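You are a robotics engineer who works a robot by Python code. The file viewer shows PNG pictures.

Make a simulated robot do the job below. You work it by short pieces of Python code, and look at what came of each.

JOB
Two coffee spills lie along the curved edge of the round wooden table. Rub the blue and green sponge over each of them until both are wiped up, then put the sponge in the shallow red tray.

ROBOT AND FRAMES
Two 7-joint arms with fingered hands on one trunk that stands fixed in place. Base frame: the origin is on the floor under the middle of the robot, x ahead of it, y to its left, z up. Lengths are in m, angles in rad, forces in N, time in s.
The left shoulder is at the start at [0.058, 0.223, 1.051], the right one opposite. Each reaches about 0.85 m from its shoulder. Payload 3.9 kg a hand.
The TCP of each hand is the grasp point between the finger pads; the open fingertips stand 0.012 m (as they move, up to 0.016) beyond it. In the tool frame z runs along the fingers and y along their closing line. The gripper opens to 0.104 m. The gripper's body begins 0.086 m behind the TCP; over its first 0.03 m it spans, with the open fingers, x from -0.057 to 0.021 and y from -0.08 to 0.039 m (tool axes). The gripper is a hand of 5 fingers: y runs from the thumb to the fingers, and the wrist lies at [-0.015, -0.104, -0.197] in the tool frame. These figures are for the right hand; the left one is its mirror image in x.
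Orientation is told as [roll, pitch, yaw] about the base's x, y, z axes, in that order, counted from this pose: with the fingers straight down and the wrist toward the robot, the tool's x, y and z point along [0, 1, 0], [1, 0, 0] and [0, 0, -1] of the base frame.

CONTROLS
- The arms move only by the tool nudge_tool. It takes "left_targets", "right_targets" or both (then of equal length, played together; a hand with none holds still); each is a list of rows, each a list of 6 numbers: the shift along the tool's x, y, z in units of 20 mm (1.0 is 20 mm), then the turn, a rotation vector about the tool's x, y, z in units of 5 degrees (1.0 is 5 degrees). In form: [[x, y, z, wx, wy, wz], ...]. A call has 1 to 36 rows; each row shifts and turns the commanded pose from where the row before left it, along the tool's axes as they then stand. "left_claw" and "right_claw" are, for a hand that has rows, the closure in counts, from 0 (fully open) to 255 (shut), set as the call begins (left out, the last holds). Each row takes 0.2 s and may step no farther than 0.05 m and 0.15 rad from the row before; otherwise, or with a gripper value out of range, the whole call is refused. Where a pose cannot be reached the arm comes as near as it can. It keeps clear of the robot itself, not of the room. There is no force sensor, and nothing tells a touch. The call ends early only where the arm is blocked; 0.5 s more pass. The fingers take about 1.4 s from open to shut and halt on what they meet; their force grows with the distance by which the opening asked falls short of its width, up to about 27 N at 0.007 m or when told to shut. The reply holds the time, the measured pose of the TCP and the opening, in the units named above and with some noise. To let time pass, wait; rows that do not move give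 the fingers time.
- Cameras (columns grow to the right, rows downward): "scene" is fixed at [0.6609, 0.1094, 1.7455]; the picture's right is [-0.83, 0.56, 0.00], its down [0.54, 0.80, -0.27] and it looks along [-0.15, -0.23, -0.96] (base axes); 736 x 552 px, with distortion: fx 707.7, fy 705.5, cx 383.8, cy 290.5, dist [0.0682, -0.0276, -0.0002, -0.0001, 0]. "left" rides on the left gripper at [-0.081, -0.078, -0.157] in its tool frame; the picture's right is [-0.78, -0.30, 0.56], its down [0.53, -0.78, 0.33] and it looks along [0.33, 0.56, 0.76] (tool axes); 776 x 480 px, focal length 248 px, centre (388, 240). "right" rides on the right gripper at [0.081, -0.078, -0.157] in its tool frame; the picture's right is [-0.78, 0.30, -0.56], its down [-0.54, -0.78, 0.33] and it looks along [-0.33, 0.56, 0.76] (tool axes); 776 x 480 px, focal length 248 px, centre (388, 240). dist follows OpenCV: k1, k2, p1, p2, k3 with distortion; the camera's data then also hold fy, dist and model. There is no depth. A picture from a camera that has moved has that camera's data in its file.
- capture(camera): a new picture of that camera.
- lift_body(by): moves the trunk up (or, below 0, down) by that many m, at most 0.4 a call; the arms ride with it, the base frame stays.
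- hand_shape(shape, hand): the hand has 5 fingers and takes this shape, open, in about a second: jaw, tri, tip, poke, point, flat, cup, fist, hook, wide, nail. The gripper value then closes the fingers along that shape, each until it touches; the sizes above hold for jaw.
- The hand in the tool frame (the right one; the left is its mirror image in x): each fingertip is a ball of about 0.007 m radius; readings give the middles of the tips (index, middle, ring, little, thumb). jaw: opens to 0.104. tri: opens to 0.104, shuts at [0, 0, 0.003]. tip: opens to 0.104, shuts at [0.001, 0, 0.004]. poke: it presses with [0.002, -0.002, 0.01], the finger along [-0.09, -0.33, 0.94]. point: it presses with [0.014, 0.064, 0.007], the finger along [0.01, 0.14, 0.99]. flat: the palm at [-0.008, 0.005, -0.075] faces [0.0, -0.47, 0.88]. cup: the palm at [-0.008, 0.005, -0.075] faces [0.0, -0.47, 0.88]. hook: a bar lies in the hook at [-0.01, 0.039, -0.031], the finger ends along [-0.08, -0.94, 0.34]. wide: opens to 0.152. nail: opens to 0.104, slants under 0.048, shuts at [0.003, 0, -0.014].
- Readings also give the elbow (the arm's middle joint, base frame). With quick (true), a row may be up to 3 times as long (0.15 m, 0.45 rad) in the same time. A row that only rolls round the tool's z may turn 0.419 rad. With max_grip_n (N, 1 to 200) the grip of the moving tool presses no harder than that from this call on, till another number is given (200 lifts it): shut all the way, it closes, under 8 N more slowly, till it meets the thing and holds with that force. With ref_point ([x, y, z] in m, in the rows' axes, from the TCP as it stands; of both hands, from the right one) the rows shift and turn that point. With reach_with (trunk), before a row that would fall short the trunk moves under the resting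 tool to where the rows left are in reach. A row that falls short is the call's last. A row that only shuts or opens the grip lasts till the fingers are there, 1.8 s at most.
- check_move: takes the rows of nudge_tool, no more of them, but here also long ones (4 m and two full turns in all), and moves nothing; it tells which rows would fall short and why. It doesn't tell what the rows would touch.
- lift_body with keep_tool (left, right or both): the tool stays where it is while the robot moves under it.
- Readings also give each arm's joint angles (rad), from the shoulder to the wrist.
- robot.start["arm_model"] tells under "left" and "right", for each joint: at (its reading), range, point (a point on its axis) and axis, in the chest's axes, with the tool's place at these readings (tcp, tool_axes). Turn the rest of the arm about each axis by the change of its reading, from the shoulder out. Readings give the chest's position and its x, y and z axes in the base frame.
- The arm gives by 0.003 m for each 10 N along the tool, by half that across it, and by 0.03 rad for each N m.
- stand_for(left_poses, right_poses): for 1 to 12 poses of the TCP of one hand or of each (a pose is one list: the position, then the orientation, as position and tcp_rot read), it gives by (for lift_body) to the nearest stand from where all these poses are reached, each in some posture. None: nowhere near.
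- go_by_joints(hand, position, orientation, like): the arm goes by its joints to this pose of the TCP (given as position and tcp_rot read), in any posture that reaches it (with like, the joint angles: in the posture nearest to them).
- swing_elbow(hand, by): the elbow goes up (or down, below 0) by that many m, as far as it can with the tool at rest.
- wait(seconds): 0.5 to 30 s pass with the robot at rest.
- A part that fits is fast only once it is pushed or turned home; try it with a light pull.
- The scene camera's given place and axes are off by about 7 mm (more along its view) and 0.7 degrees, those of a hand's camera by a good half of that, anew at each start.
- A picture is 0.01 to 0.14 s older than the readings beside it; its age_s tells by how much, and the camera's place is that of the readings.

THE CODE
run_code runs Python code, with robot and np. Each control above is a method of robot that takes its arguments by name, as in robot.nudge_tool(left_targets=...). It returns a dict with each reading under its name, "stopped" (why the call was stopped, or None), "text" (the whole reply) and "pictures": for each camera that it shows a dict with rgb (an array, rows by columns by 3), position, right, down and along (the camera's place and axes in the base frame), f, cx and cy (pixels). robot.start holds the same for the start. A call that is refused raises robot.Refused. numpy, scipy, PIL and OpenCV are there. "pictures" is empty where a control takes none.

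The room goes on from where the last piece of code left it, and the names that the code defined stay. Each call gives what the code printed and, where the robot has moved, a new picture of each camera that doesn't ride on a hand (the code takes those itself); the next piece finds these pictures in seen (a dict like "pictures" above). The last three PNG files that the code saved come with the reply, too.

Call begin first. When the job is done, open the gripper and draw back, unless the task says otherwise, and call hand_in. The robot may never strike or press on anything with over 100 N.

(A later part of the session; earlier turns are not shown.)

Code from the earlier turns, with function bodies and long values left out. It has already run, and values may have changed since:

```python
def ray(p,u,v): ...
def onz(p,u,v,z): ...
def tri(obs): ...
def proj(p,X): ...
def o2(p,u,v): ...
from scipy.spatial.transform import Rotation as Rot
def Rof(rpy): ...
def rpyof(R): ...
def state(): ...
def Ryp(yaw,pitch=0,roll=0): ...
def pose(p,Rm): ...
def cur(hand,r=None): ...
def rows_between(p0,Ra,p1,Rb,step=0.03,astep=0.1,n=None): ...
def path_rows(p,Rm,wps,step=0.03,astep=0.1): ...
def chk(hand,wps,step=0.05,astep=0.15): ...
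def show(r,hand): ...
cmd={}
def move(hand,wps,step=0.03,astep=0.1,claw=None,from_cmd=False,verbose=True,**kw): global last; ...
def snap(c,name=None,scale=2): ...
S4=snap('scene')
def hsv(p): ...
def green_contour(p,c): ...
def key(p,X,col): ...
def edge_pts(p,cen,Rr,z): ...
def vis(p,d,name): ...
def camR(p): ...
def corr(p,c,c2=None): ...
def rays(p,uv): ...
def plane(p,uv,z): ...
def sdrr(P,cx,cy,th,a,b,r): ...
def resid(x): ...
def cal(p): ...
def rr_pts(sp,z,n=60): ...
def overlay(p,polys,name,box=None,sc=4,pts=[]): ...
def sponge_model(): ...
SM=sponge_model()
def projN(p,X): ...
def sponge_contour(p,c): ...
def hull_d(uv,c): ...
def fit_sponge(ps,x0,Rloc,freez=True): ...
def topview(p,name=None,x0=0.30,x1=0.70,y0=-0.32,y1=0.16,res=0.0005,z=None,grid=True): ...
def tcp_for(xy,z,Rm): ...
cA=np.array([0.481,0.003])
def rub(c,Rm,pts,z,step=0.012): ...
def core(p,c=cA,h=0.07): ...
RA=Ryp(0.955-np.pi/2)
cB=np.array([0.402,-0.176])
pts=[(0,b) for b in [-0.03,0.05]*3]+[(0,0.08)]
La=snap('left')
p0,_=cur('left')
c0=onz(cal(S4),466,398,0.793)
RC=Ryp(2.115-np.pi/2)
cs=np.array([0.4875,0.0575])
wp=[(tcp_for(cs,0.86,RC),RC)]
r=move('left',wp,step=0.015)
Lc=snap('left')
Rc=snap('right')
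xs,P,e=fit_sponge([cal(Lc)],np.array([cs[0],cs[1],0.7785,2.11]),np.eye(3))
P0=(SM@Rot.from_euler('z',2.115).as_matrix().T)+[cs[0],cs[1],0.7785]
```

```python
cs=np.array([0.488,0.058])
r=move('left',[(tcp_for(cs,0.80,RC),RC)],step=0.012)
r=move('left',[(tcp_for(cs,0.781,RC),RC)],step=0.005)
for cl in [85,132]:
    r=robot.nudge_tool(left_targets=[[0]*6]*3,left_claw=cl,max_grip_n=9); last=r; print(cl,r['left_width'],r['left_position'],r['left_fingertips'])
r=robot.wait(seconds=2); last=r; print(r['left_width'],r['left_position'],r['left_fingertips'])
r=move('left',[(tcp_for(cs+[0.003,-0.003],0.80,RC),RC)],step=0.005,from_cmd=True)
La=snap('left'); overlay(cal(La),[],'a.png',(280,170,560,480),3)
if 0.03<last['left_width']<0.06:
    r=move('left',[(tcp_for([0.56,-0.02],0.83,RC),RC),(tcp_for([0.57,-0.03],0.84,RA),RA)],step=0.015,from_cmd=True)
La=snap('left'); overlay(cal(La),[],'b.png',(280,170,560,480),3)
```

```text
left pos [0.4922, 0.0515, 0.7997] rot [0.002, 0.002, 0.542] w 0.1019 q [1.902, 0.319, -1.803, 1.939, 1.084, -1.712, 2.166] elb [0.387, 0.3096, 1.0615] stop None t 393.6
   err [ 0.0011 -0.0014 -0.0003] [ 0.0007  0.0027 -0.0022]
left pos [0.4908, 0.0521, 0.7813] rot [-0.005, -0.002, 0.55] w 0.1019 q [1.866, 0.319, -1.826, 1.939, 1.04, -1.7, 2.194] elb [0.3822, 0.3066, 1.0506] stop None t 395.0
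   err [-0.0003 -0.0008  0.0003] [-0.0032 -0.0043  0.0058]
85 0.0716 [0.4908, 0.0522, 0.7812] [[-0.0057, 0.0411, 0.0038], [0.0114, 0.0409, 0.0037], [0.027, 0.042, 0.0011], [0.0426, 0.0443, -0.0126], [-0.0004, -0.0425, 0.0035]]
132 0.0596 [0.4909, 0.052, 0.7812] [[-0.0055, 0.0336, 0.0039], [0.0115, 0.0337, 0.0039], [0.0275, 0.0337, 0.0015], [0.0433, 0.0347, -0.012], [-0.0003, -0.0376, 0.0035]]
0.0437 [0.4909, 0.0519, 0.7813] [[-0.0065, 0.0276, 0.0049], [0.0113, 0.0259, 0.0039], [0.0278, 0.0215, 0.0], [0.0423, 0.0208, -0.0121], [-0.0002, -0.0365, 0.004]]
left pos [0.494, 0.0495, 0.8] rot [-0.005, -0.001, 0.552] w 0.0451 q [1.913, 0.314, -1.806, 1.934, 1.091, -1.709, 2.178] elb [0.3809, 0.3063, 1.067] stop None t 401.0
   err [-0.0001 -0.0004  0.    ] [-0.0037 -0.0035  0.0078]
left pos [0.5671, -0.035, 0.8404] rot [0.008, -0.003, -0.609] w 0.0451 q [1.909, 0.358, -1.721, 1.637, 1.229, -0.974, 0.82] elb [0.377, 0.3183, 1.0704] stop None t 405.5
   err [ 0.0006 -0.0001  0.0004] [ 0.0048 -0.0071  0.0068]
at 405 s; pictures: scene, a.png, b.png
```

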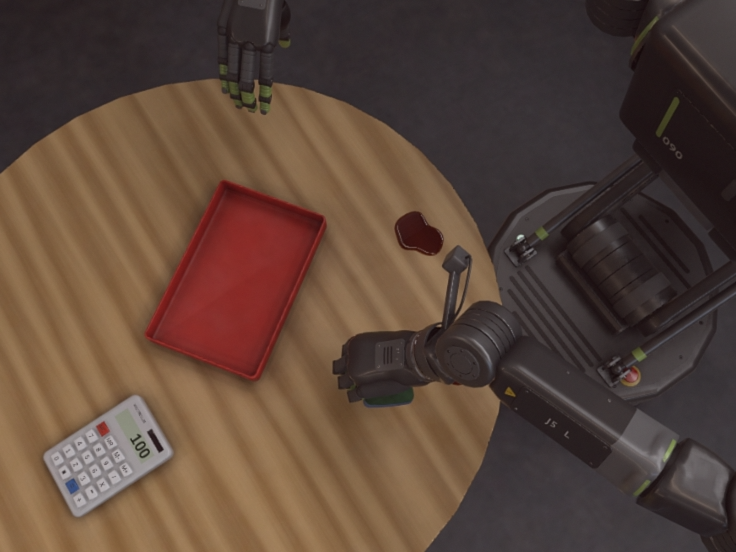

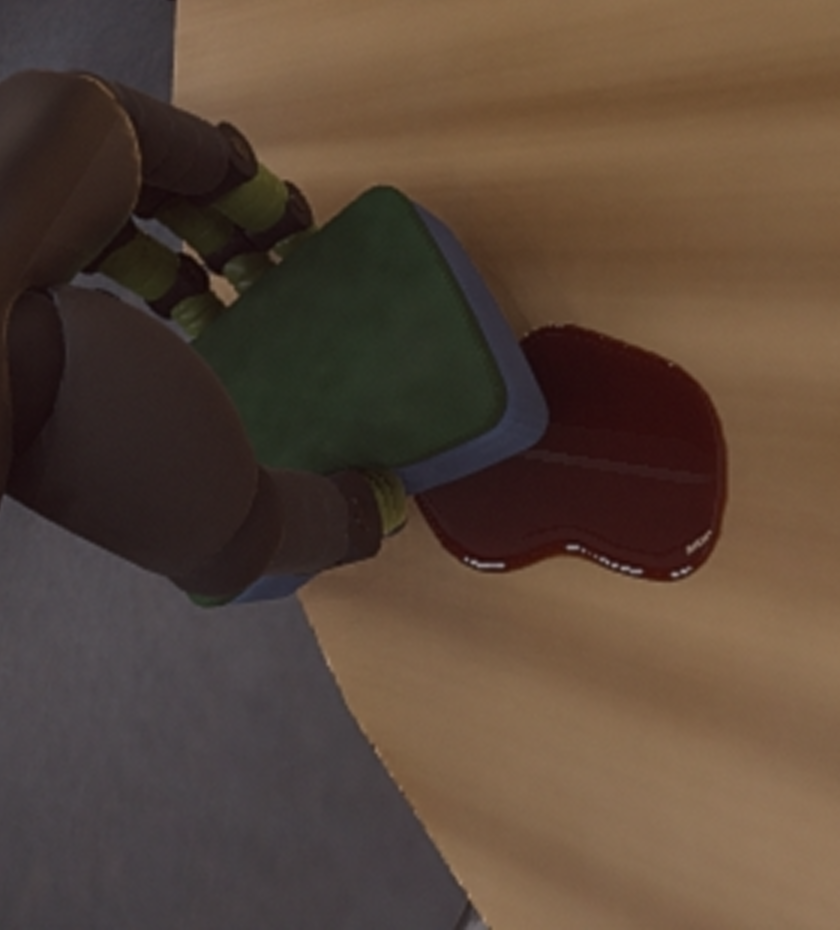

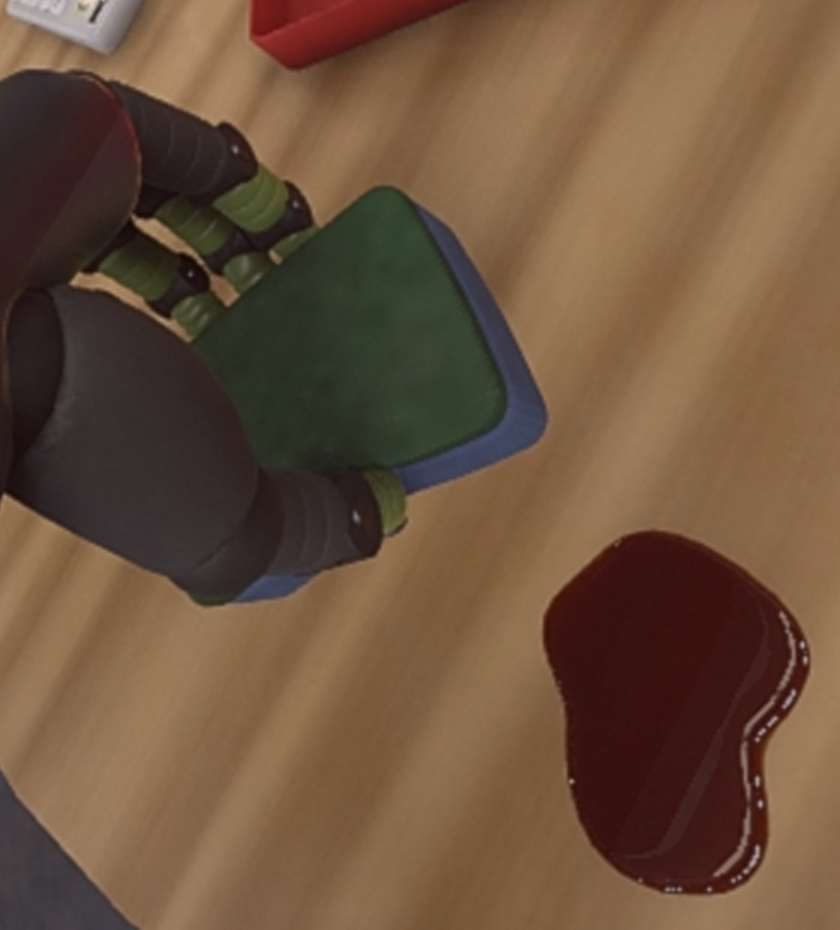

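```python
RB=Ryp(-0.35); vy=RB[:,1][:2]; vx=RB[:,0][:2]
OFF=np.array([0.006,-0.004,0])
r=move('left',[(tcp_for(cB+0.004*vy,0.82,RB),RB),(tcp_for(cB+0.004*vy,0.795,RB),RB)],step=0.02,from_cmd=True)
r=move('left',[(tcp_for(cB+0.004*vy,0.7805,RB),RB)],step=0.005)
for cl in [110,85,50]:
    r=robot.nudge_tool(left_targets=[[0]*6]*2,left_claw=cl); last=r
p0,_=cmd['left']
r=move('left',[([p0[0],p0[1],0.825],RB)],step=0.01,from_cmd=True)
Lc=snap('left'); Rc=snap('right')
xs,P,e=fit_sponge([cal(Lc),cal(Rc)],np.array([cB[0],cB[1],0.7785,1.22]),np.eye(3)); print(xs,e)
overlay(cal(Lc),[P[:20],P[20:]],'a.png',(280,170,560,480),3)
r=robot.nudge_tool(left_targets=[[0]*6]*4,left_claw=172,max_grip_n=18); last=r; print(r['left_width'],r['left_fingertips'])
```

```text
left pos [0.4081, -0.184, 0.7938] rot [0.006, -0.003, -0.349] w 0.0451 q [1.7, -0.129, -1.625, 1.754, 0.845, -1.527, 1.56] elb [0.3849, 0.161, 1.006] stop None t 408.5
   err [ 0.0006  0.0004 -0.0012] [ 0.0046 -0.0049  0.001 ]
left pos [0.4095, -0.1852, 0.7809] rot [-0.002, 0.001, -0.348] w 0.0447 q [1.646, -0.126, -1.627, 1.744, 0.798, -1.525, 1.548] elb [0.3867, 0.1645, 0.9887] stop None t 409.4
   err [ 0.002  -0.0008  0.0004] [-0.0015  0.0016  0.002 ]
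left pos [0.4078, -0.1852, 0.8257] rot [-0.002, 0.001, -0.348] w 0.0834 q [1.705, -0.127, -1.536, 1.759, 0.871, -1.588, 1.511] elb [0.3908, 0.1624, 1.01] stop None t 413.8
   err [ 0.0003 -0.0008  0.0007] [-0.0015  0.0016  0.002 ]
[ 0.4134 -0.1773  0.7754  1.2571] 1.4008019585090068
0.0335 [[-0.0062, 0.0237, 0.0039], [0.0116, 0.0237, 0.0039], [0.0263, 0.0247, 0.0007], [0.0419, 0.0269, -0.0125], [-0.0002, -0.0242, 0.003]]
at 416 s; pictures: scene, a.png
```

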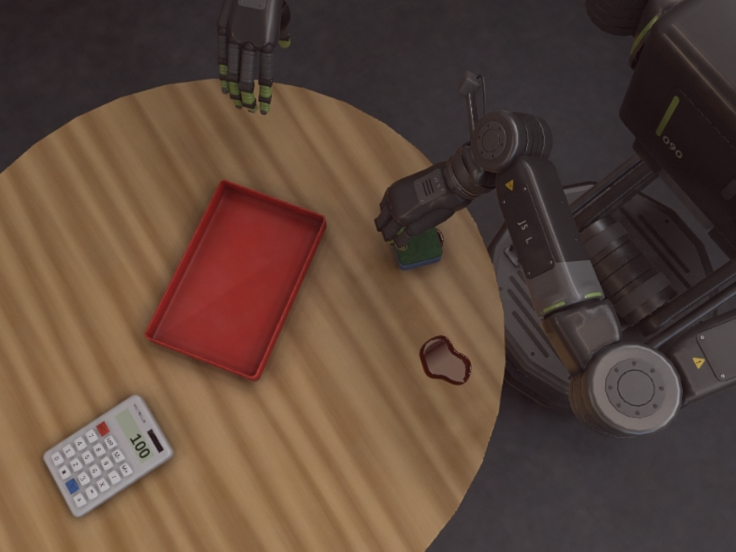

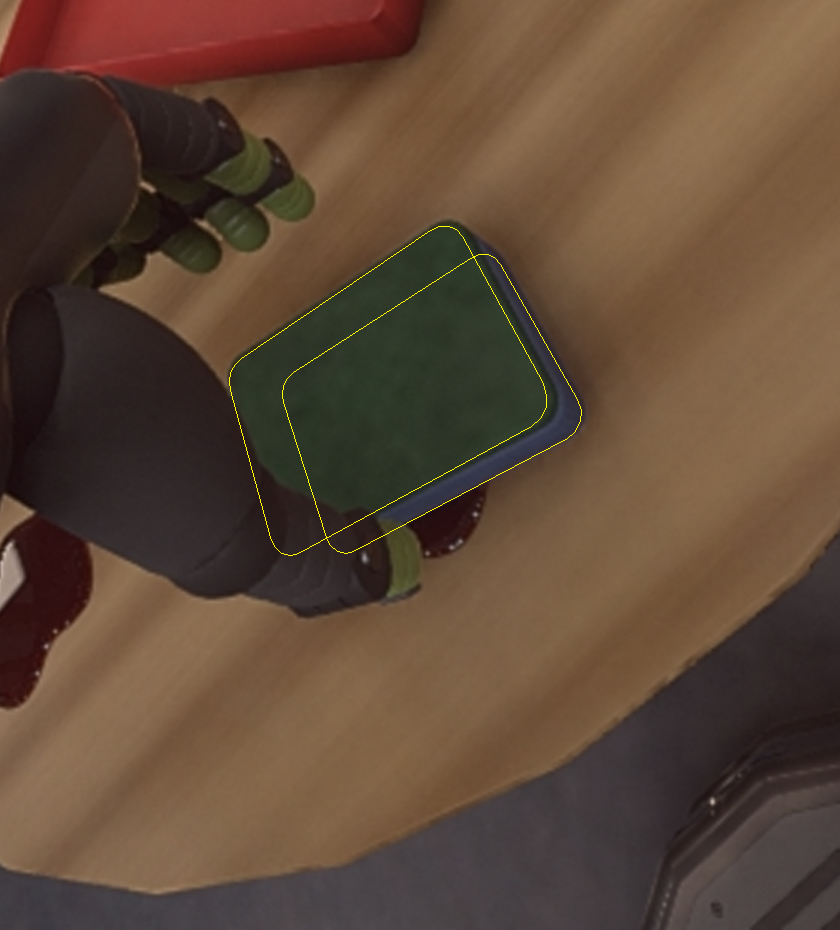

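```python
RB=Ryp(1.25-np.pi/2); vy=RB[:,1][:2]; vx=RB[:,0][:2]; OFF=np.array([0.007,0,0])
cs=np.array([0.412,-0.1775])
r=move('left',[(tcp_for(cs,0.812,RB),RB)],step=0.008); off0=r['left_position'][2]-0.812
r=move('left',[(tcp_for(cs,0.808,RB),RB)],step=0.008,from_cmd=True); off0=(off0+r['left_position'][2]-0.808)/2
for z in [0.797,0.79,0.785,0.781,0.778,0.775]:
    r=move('left',[(tcp_for(cs,z,RB),RB)],step=0.004,from_cmd=True,verbose=False)
    g=r['left_position'][2]-z-off0; print(z,r['left_position'],round(g/0.0003,1),'N',r['left_width'])
    if g>0.009: break
ZH=z
cs2=np.array([0.404,-0.174])
r=rub(cs2,RB,[(0,0),(0.04,0),(-0.035,0)],ZH,step=0.01)
La=snap('left'); overlay(cal(La),[],'a.png',(280,170,560,480),3)
Ra=snap('right'); overlay(cal(Ra),[],'b.png',(80,0,370,220),4)
```

```text
left pos [0.4077, -0.185, 0.8119] rot [-0.004, -0.004, -0.32] w 0.0335 q [1.682, -0.134, -1.56, 1.752, 0.84, -1.593, 1.548] elb [0.3868, 0.1598, 1.0002] stop None t 416.6
   err [-0.0021 -0.0009 -0.0001] [-0.0051 -0.0025  0.0008]
left pos [0.4084, -0.1841, 0.8082] rot [-0.004, -0.004, -0.32] w 0.0335 q [1.674, -0.131, -1.567, 1.756, 0.829, -1.59, 1.552] elb [0.3861, 0.1604, 0.9966] stop None t 417.1
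   err [-0.0014  0.      0.0002] [-0.0051 -0.0025  0.0008]
0.797 [0.4085, -0.1849, 0.7985] 4.8 N 0.0335
0.79 [0.4091, -0.1848, 0.7935] 11.5 N 0.0335
0.785 [0.4091, -0.1857, 0.7901] 16.8 N 0.0354
0.781 [0.4102, -0.1846, 0.7871] 20.2 N 0.0345
0.778 [0.4093, -0.1859, 0.7873] 30.8 N 0.0342
left pos [0.3937, -0.211, 0.7874] rot [0.01, -0.016, -0.313] w 0.0305 q [1.637, -0.236, -1.616, 1.67, 0.78, -1.592, 1.587] elb [0.3767, 0.1242, 0.9881] stop None t 424.5
   err [0.0029 0.0029 0.0094] [ 0.0045 -0.0183  0.0079]
[[-0.0046, 0.022, 0.0036], [0.0115, 0.0209, 0.0032], [0.0284, 0.0189, -0.0008], [0.042, 0.0193, -0.0119], [0.0044, -0.0237, 0.0026]]
at 424 s; pictures: scene, a.png, b.png
```

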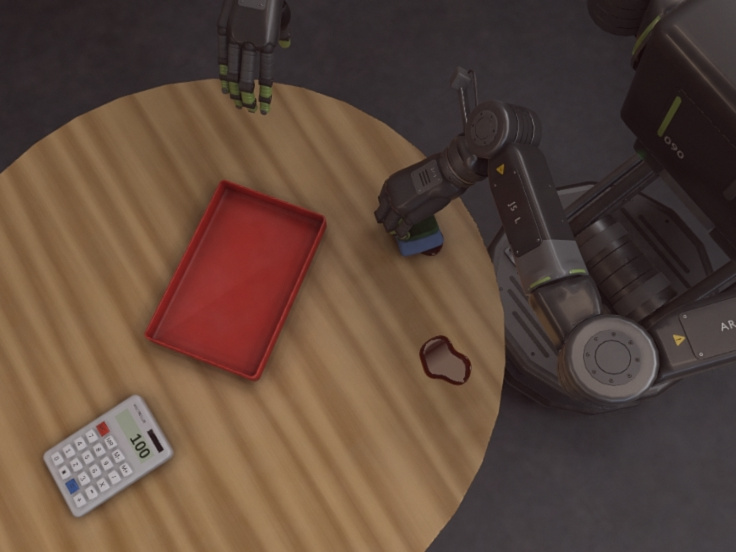

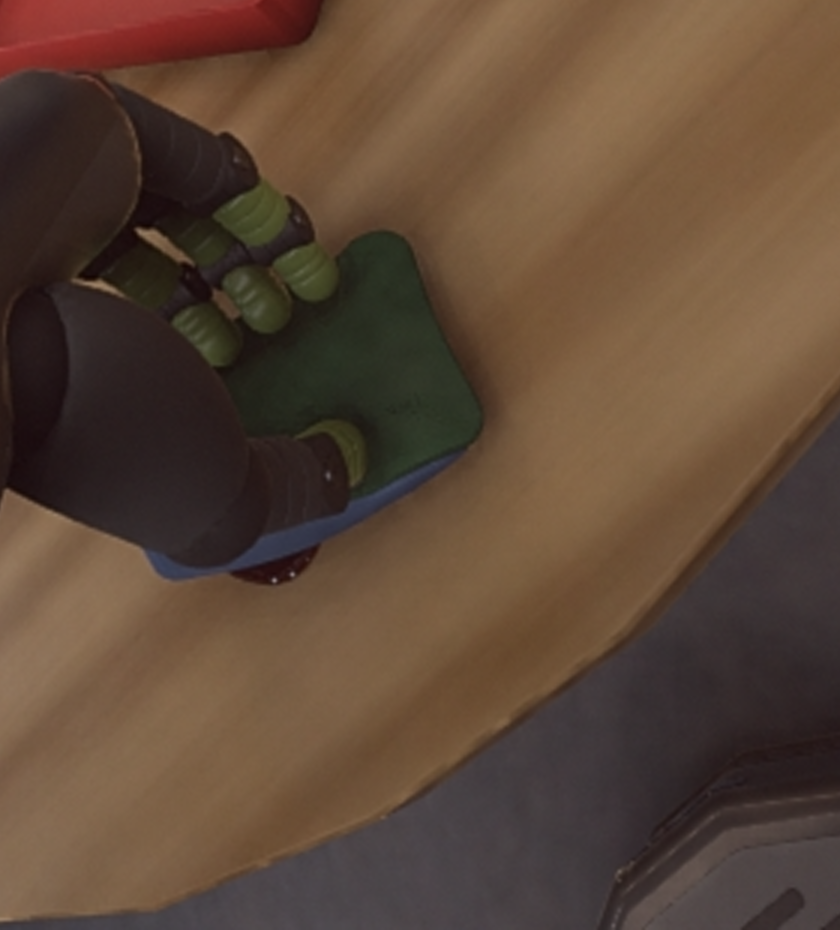

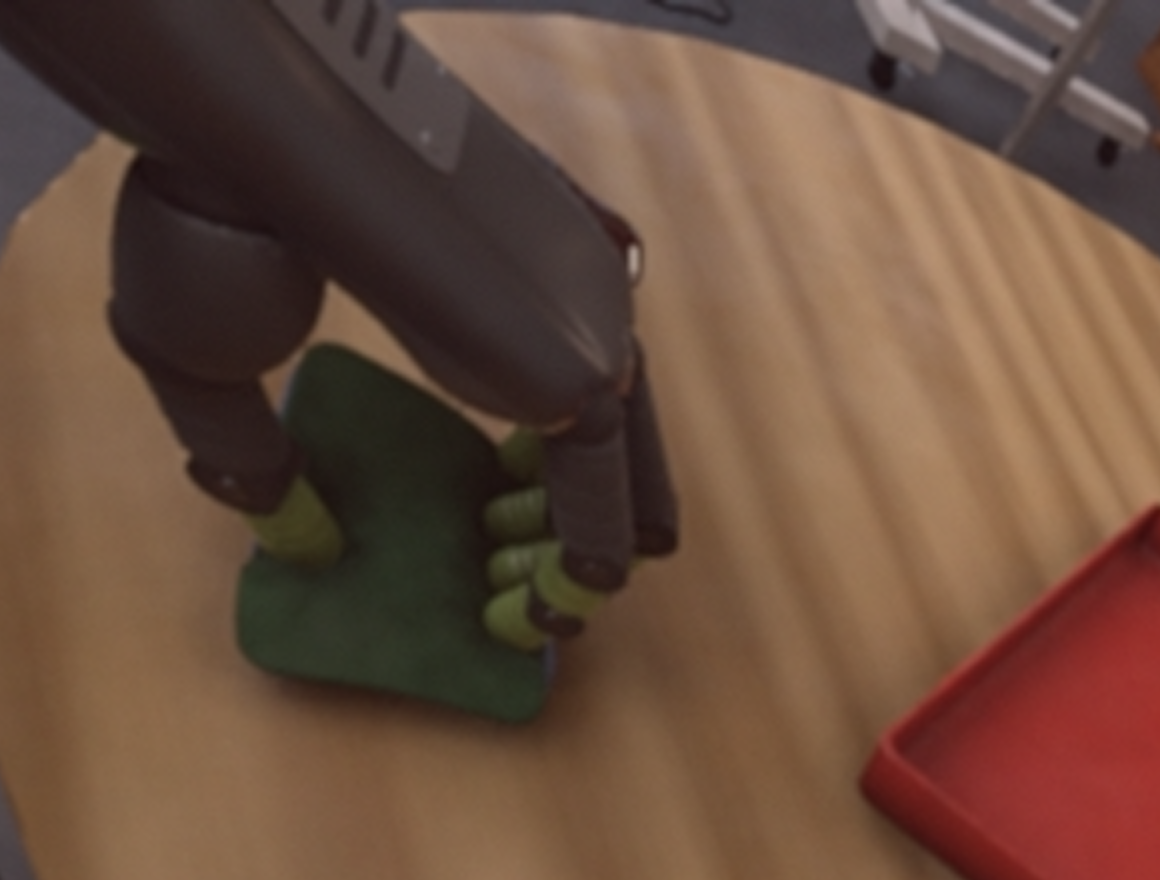

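```python
r=rub(cs2,RB,[(0.04,0),(-0.035,0),(0.04,0),(-0.03,0),(0.01,0)],ZH,step=0.012)
La=snap('left'); overlay(cal(La),[],'a.png',(280,170,560,480),3)
r=rub(cs2,RB,[(0.012,0)],0.79,step=0.004)
r=rub(cs2,RB,[(0.095,0.005)],0.79,step=0.01)
La=snap('left'); overlay(cal(La),[],'c.png',(280,130,640,480),3); print(core(La,cB)[1:])
Ra=snap('right'); overlay(cal(Ra),[],'b.png',(80,0,370,220),4)
```

```text
left pos [0.4038, -0.174, 0.786] rot [-0.009, -0.015, -0.321] w 0.03 q [1.634, -0.101, -1.606, 1.799, 0.773, -1.576, 1.581] elb [0.3849, 0.172, 0.9826] stop None t 431.2
   err [-0.0011 -0.0028  0.008 ] [-0.0133 -0.0114 -0.0003]
[[-0.0058, 0.0233, 0.0048], [0.0108, 0.021, 0.0033], [0.0277, 0.0164, 0.0001], [0.042, 0.0193, -0.0119], [-0.0018, -0.0231, 0.0034]]
left pos [0.4045, -0.1732, 0.7948] rot [-0.01, -0.008, -0.323] w 0.0297 q [1.656, -0.094, -1.597, 1.808, 0.801, -1.58, 1.58] elb [0.3875, 0.1718, 0.9907] stop None t 432.4
   err [-0.0011 -0.0039  0.0048] [-0.012  -0.0044 -0.0022]
[[-0.0058, 0.0233, 0.0048], [0.0113, 0.021, 0.0027], [0.0277, 0.0164, 0.0001], [0.042, 0.0193, -0.0119], [-0.0018, -0.0231, 0.0034]]
left pos [0.4367, -0.0945, 0.7942] rot [-0.01, -0.007, -0.323] w 0.0294 q [1.667, 0.161, -1.595, 1.969, 0.808, -1.513, 1.511] elb [0.3909, 0.2581, 0.9925] stop None t 434.6
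   err [ 0.0002 -0.0024  0.0042] [-0.0117 -0.0035 -0.0022]
[[-0.0058, 0.0233, 0.0048], [0.011, 0.0215, 0.0035], [0.0277, 0.0164, 0.0001], [0.042, 0.0193, -0.0119], [-0.0018, -0.0231, 0.0034]]
(np.float64(36.5504), array([55., 16., 15.]))
at 435 s; pictures: scene, a.png, c.png, b.png
```

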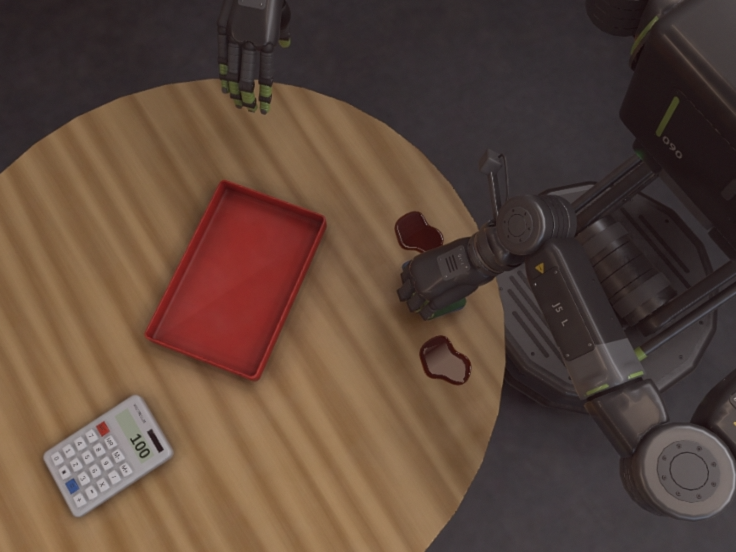

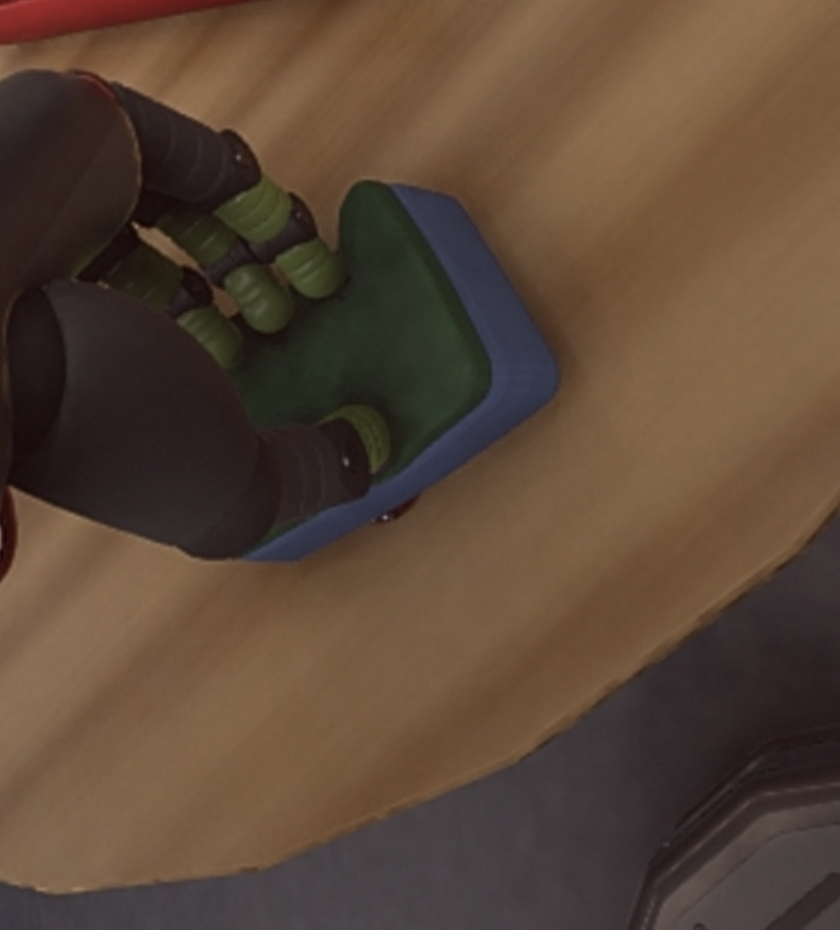

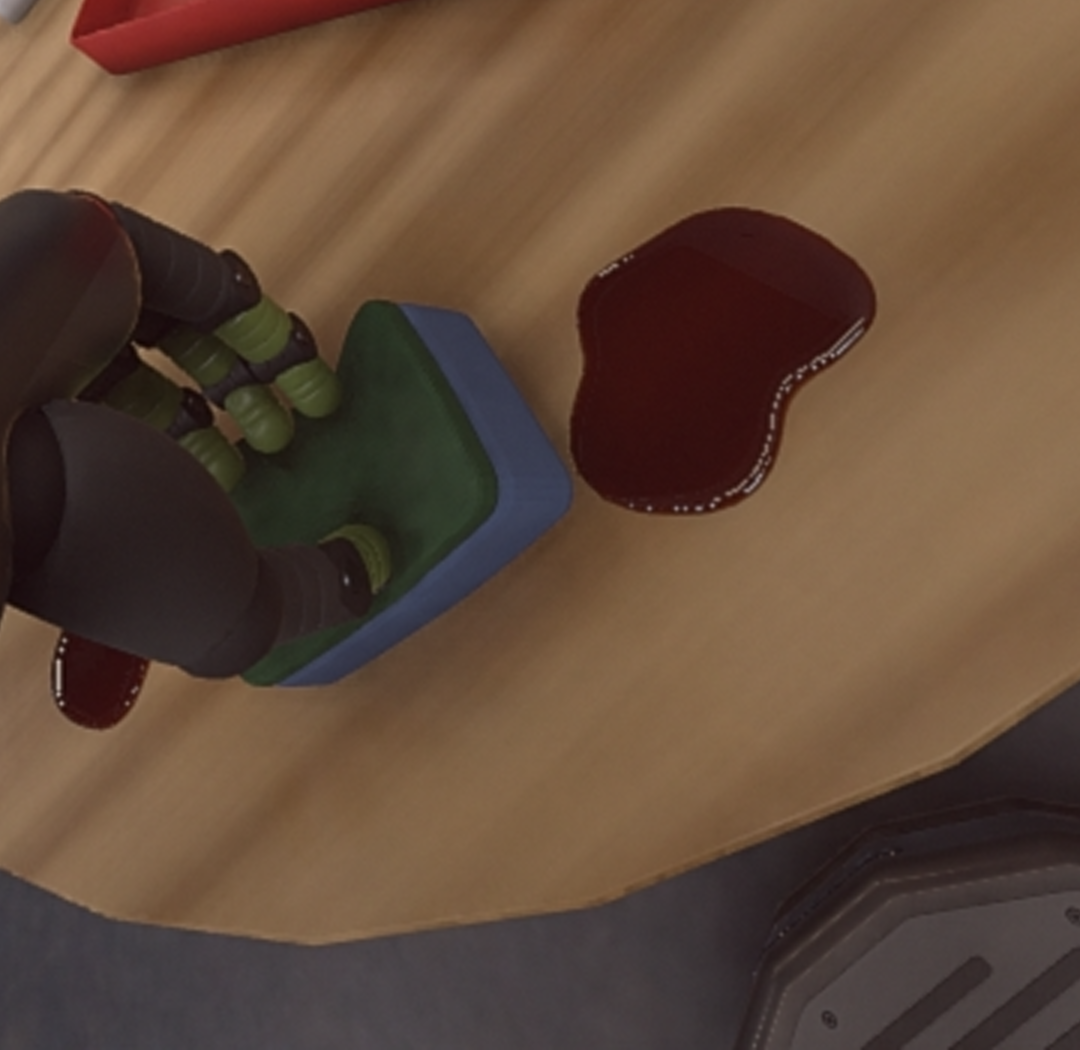

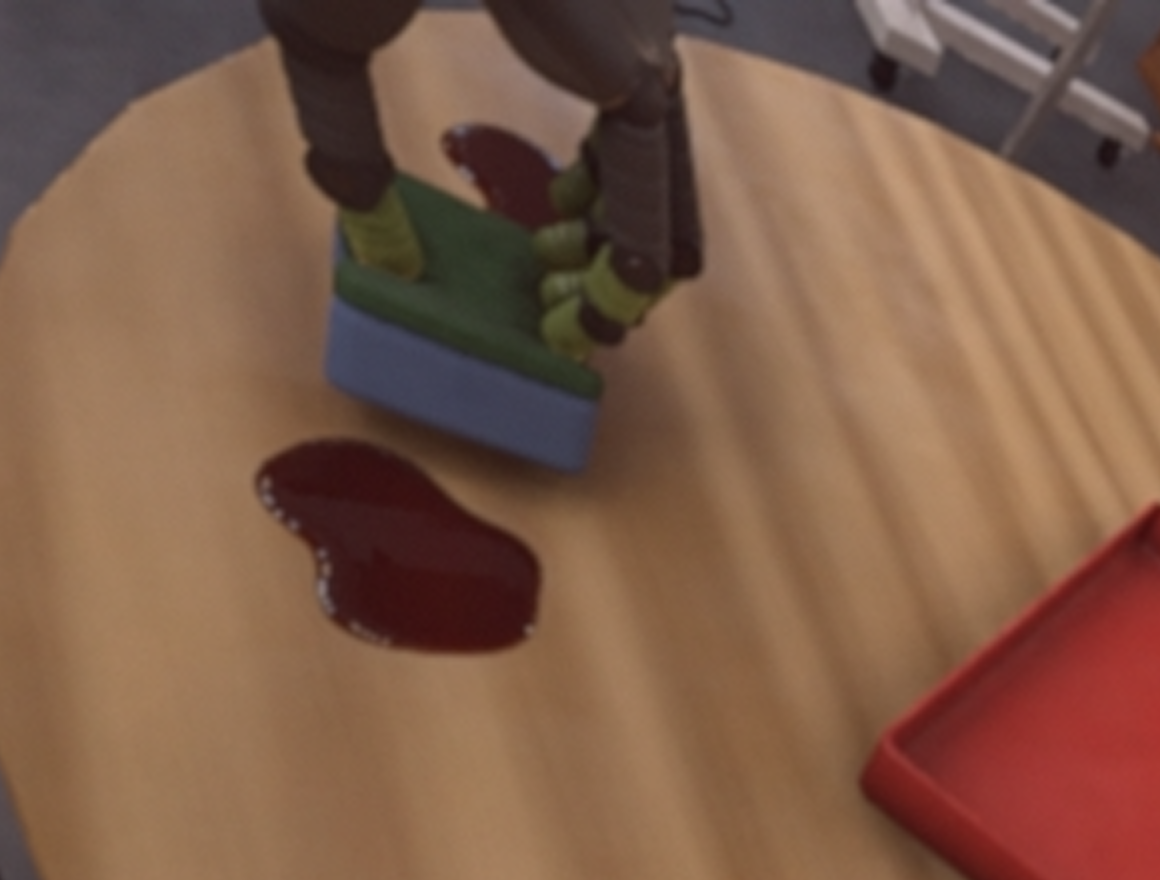

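```python
p0,_=cmd['left']
q=np.array([p0[0],p0[1]])-0.006*vx
r=move('left',[([q[0],q[1],0.798],RB)],step=0.003,from_cmd=True)
r=move('left',[([q[0],q[1],0.83],RB)],step=0.005,from_cmd=True)
r=robot.nudge_tool(left_targets=[[0]*6]*4,left_claw=10); last=r
Lc=snap('left'); Rc=snap('right'); print(r['left_width'])
xs,P,e=fit_sponge([cal(Lc),cal(Rc)],np.array([0.437,-0.09,0.7785,1.25]),np.eye(3)); print(xs,e)
overlay(cal(Lc),[P[:20],P[20:]],'b.png',(280,170,560,480),3)
th=xs[3]; ex=np.array([np.cos(th),np.sin(th),0])
RG=Ryp(th-np.pi/2,0,0.15); G=np.array([xs[0],xs[1],0.7795])-0.02*ex
RS=Ryp(-0.1,0,-1.35)
print(chk('left',[(G+[0,0,0.04],RG),(G,RG),(G+[0,0,0.08],RG),([0.59,-0.04,0.88],RS),([0.59,-0.04,0.83],RS)])['text'])
```

```text
left pos [0.434, -0.1, 0.7994] rot [-0.006, -0.005, -0.319] w 0.0283 q [1.674, 0.143, -1.583, 1.96, 0.82, -1.531, 1.51] elb [0.3937, 0.2494, 0.9954] stop None t 435.9
   err [-0.0006 -0.0022  0.0014] [-0.0073 -0.0029  0.0018]
left pos [0.4339, -0.0982, 0.8298] rot [-0.004, -0.003, -0.318] w 0.0319 q [1.717, 0.14, -1.52, 1.965, 0.89, -1.576, 1.485] elb [0.3914, 0.2496, 1.0105] stop None t 437.7
   err [-0.0007 -0.0004 -0.0002] [-0.0047 -0.0016  0.0028]
0.096
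[ 0.4341 -0.0911  0.7781  1.3369] 1.1821408238854474
every row is in reach
left fingertips at the last pose, as now bent (base frame): [[0.645, -0.05, 0.835], [0.645, -0.047, 0.817], [0.646, -0.04, 0.802], [0.648, -0.018, 0.792], [0.531, -0.036, 0.829]]
at 440 s; pictures: scene, b.png
```

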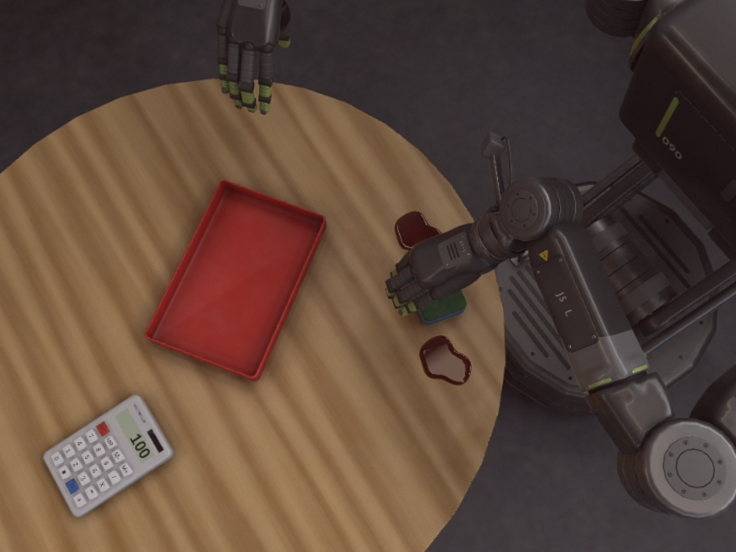

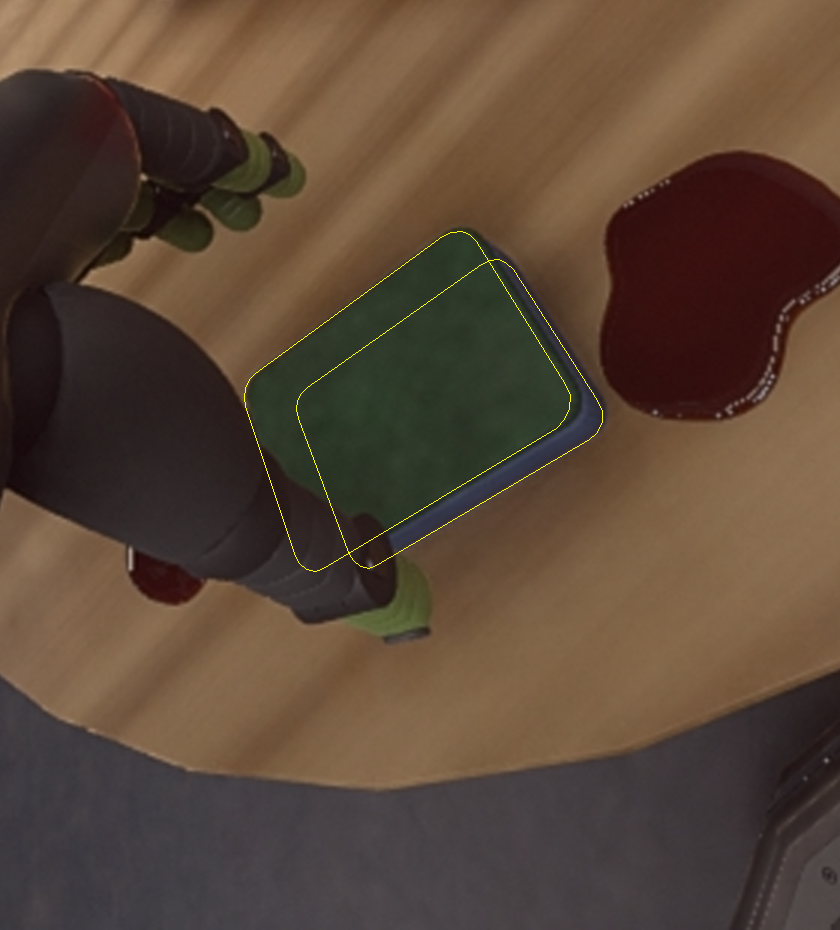

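```python
r=move('left',[(G+[0,0,0.045],RG),(G+[0,0,0.02],RG)],step=0.01)
r=move('left',[(G,RG)],step=0.005)
for cl in [85,128]:
    r=robot.nudge_tool(left_targets=[[0]*6]*3,left_claw=cl,max_grip_n=7); last=r
r=robot.wait(seconds=2); last=r; print(r['left_width'],r['left_position'],r['left_fingertips'])
pG,RGm=cur('left')
spc_tool=RGm.T@(np.array([xs[0],xs[1],0.7785])-pG); print('sponge centre in tool',spc_tool)
r=move('left',[(G+[0,0,0.03],RG)],step=0.006,from_cmd=True)
La=snap('left'); overlay(cal(La),[],'a.png',(280,170,560,480),3)
if 0.035<last['left_width']<0.06:
    r=move('left',[(G+[0.05,0.01,0.08],RG),([0.59,-0.04,0.88],RS)],step=0.02,from_cmd=True)
La=snap('left'); overlay(cal(La),[],'b.png',(200,100,660,480),2)
Ra=snap('right'); overlay(cal(Ra),[],'c.png',(200,0,440,160),5)
```

```text
left pos [0.4288, -0.1113, 0.7988] rot [0.151, 0.003, -0.239] w 0.096 q [1.719, -0.017, -1.628, 1.852, 0.867, -1.693, 1.557] elb [0.394, 0.1956, 1.0113] stop None t 441.1
   err [-0.0006 -0.0007 -0.0007] [ 0.0017  0.0027 -0.0051]
left pos [0.4288, -0.1084, 0.7803] rot [0.148, 0.004, -0.232] w 0.096 q [1.688, -0.016, -1.662, 1.843, 0.831, -1.676, 1.571] elb [0.3916, 0.1971, 0.9982] stop None t 442.5
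   err [-0.0006  0.0022  0.0008] [-0.001   0.0044  0.0019]
0.05 [0.4289, -0.1087, 0.7802] [[-0.0058, 0.0302, 0.0045], [0.0111, 0.0288, 0.0034], [0.0284, 0.0258, 0.0011], [0.0428, 0.043, -0.0118], [-0.0008, -0.0355, 0.004]]
sponge centre in tool [0.0178 0.001  0.0044]
left pos [0.4299, -0.1095, 0.809] rot [0.151, 0.002, -0.231] w 0.0509 q [1.74, -0.017, -1.613, 1.852, 0.892, -1.705, 1.555] elb [0.3919, 0.1972, 1.0196] stop None t 448.9
   err [ 0.0005  0.0011 -0.0005] [0.0014 0.0017 0.0029]
left pos [0.5891, -0.0376, 0.88] rot [-1.349, -0.006, -0.095] w 0.0509 q [1.203, 0.616, -1.14, 1.663, 1.414, -0.295, 1.136] elb [0.305, 0.3966, 0.8842] stop None t 453.3
   err [-0.0009  0.0024  0.    ] [ 0.0004 -0.0061  0.005 ]
at 453 s; pictures: scene, a.png, b.png, c.png
```

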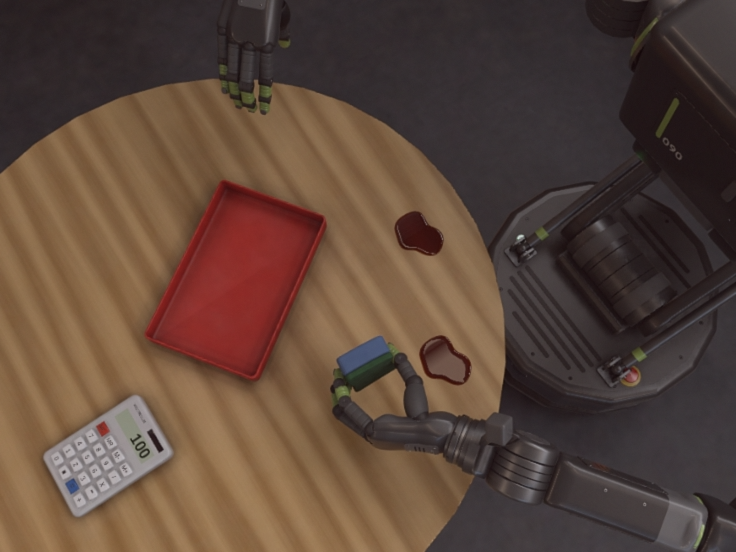

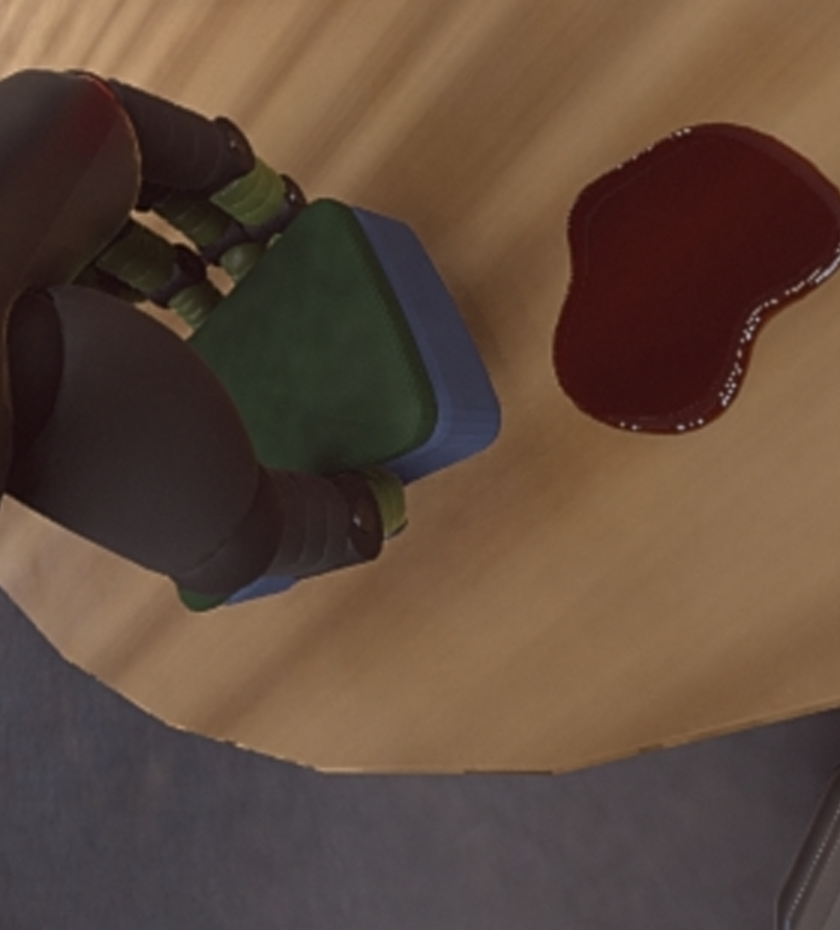

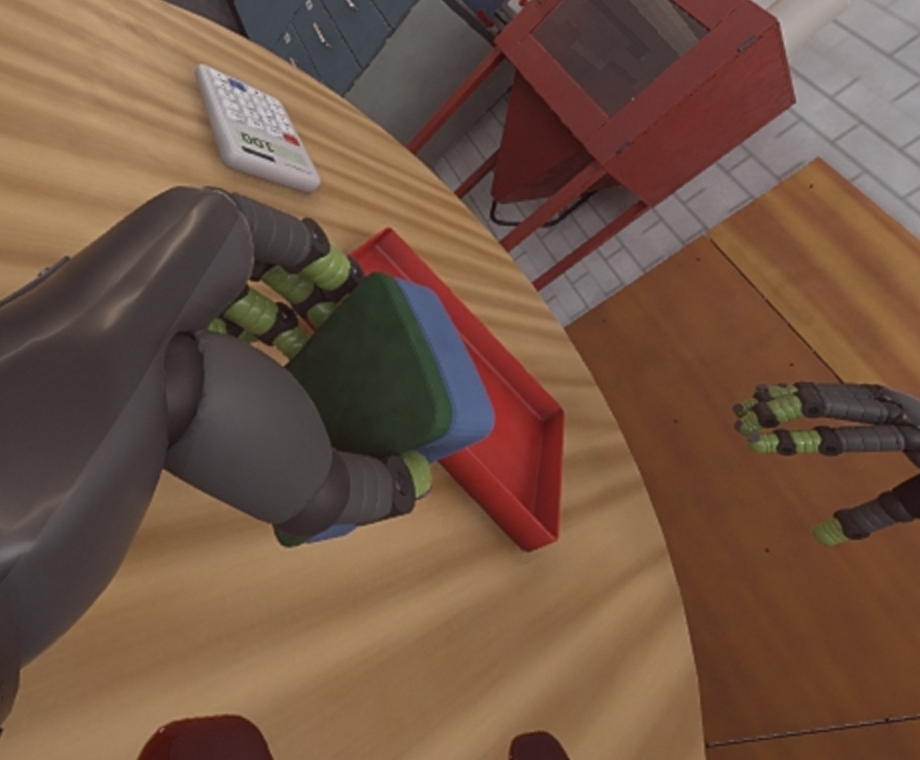

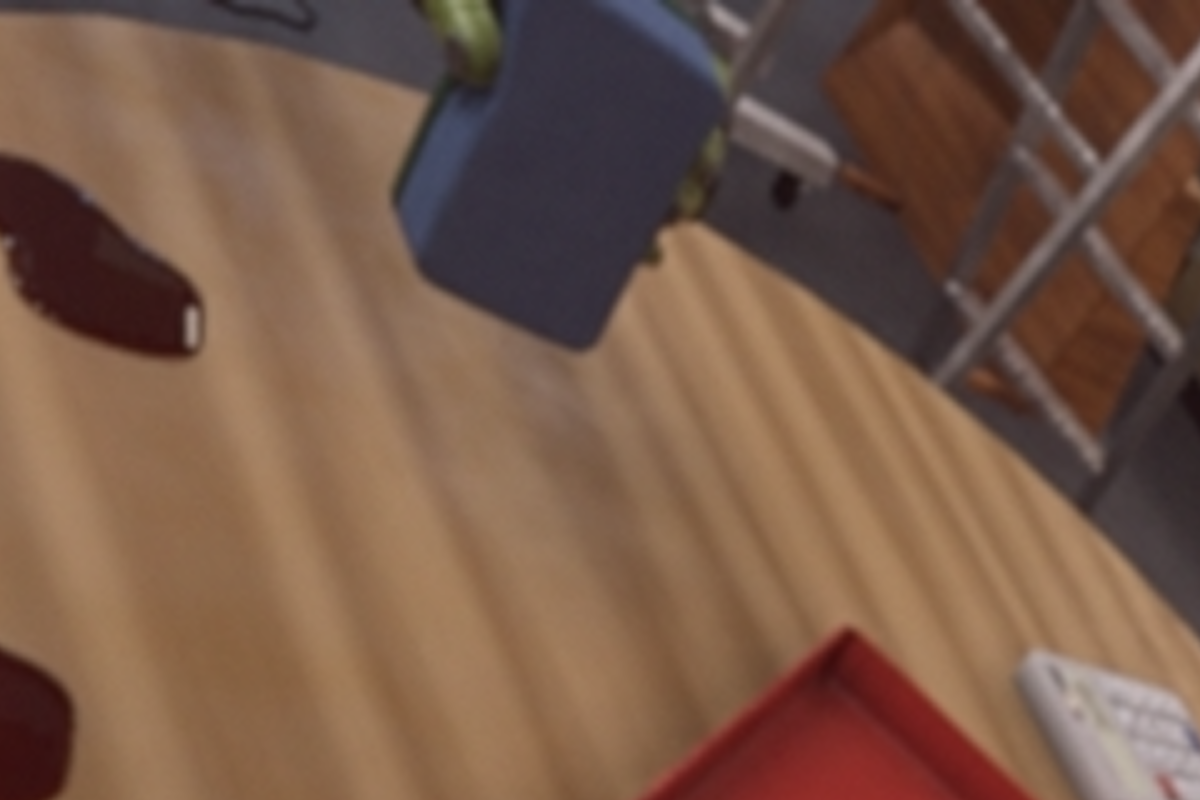

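```python
RS=Ryp(-0.1,0,-1.40); Q=np.array([0.585,-0.06,0.0])
r=move('left',[(Q+[0,0,0.86],RS),(Q+[0,0,0.84],RS)],step=0.01)
r=move('left',[(Q+[0,0,0.8285],RS)],step=0.004)
Ra=snap('right'); overlay(cal(Ra),[],'a.png',(200,0,440,160),4)
for cl in [112,98,80,40]:
    r=robot.nudge_tool(left_targets=[[0]*6]*2,left_claw=cl); last=r; print(r['left_width'],r['left_position'])
Ra=snap('right'); overlay(cal(Ra),[],'b.png',(200,0,440,160),4)
La=snap('left'); overlay(cal(La),[],'c.png',(280,170,560,480),3)
```

```text
left pos [0.5859, -0.0612, 0.8389] rot [-1.397, 0.006, -0.096] w 0.0509 q [1.124, 0.548, -1.168, 1.593, 1.503, -0.199, 0.997] elb [0.3031, 0.3785, 0.8616] stop None t 455.1
   err [ 0.0009 -0.0012 -0.0011] [0.0036 0.0057 0.004 ]
left pos [0.5829, -0.0588, 0.8296] rot [-1.402, 0.003, -0.104] w 0.0509 q [1.087, 0.538, -1.14, 1.574, 1.635, -0.206, 0.826] elb [0.2998, 0.3741, 0.8489] stop None t 456.1
   err [-0.0021  0.0012  0.0011] [-0.0017  0.0032 -0.004 ]
0.0578 [0.5829, -0.0589, 0.8298]
0.0644 [0.5829, -0.0589, 0.8299]
0.069 [0.5828, -0.0589, 0.8299]
0.0865 [0.5829, -0.0589, 0.8299]
at 460 s; pictures: scene, a.png, b.png, c.png
```

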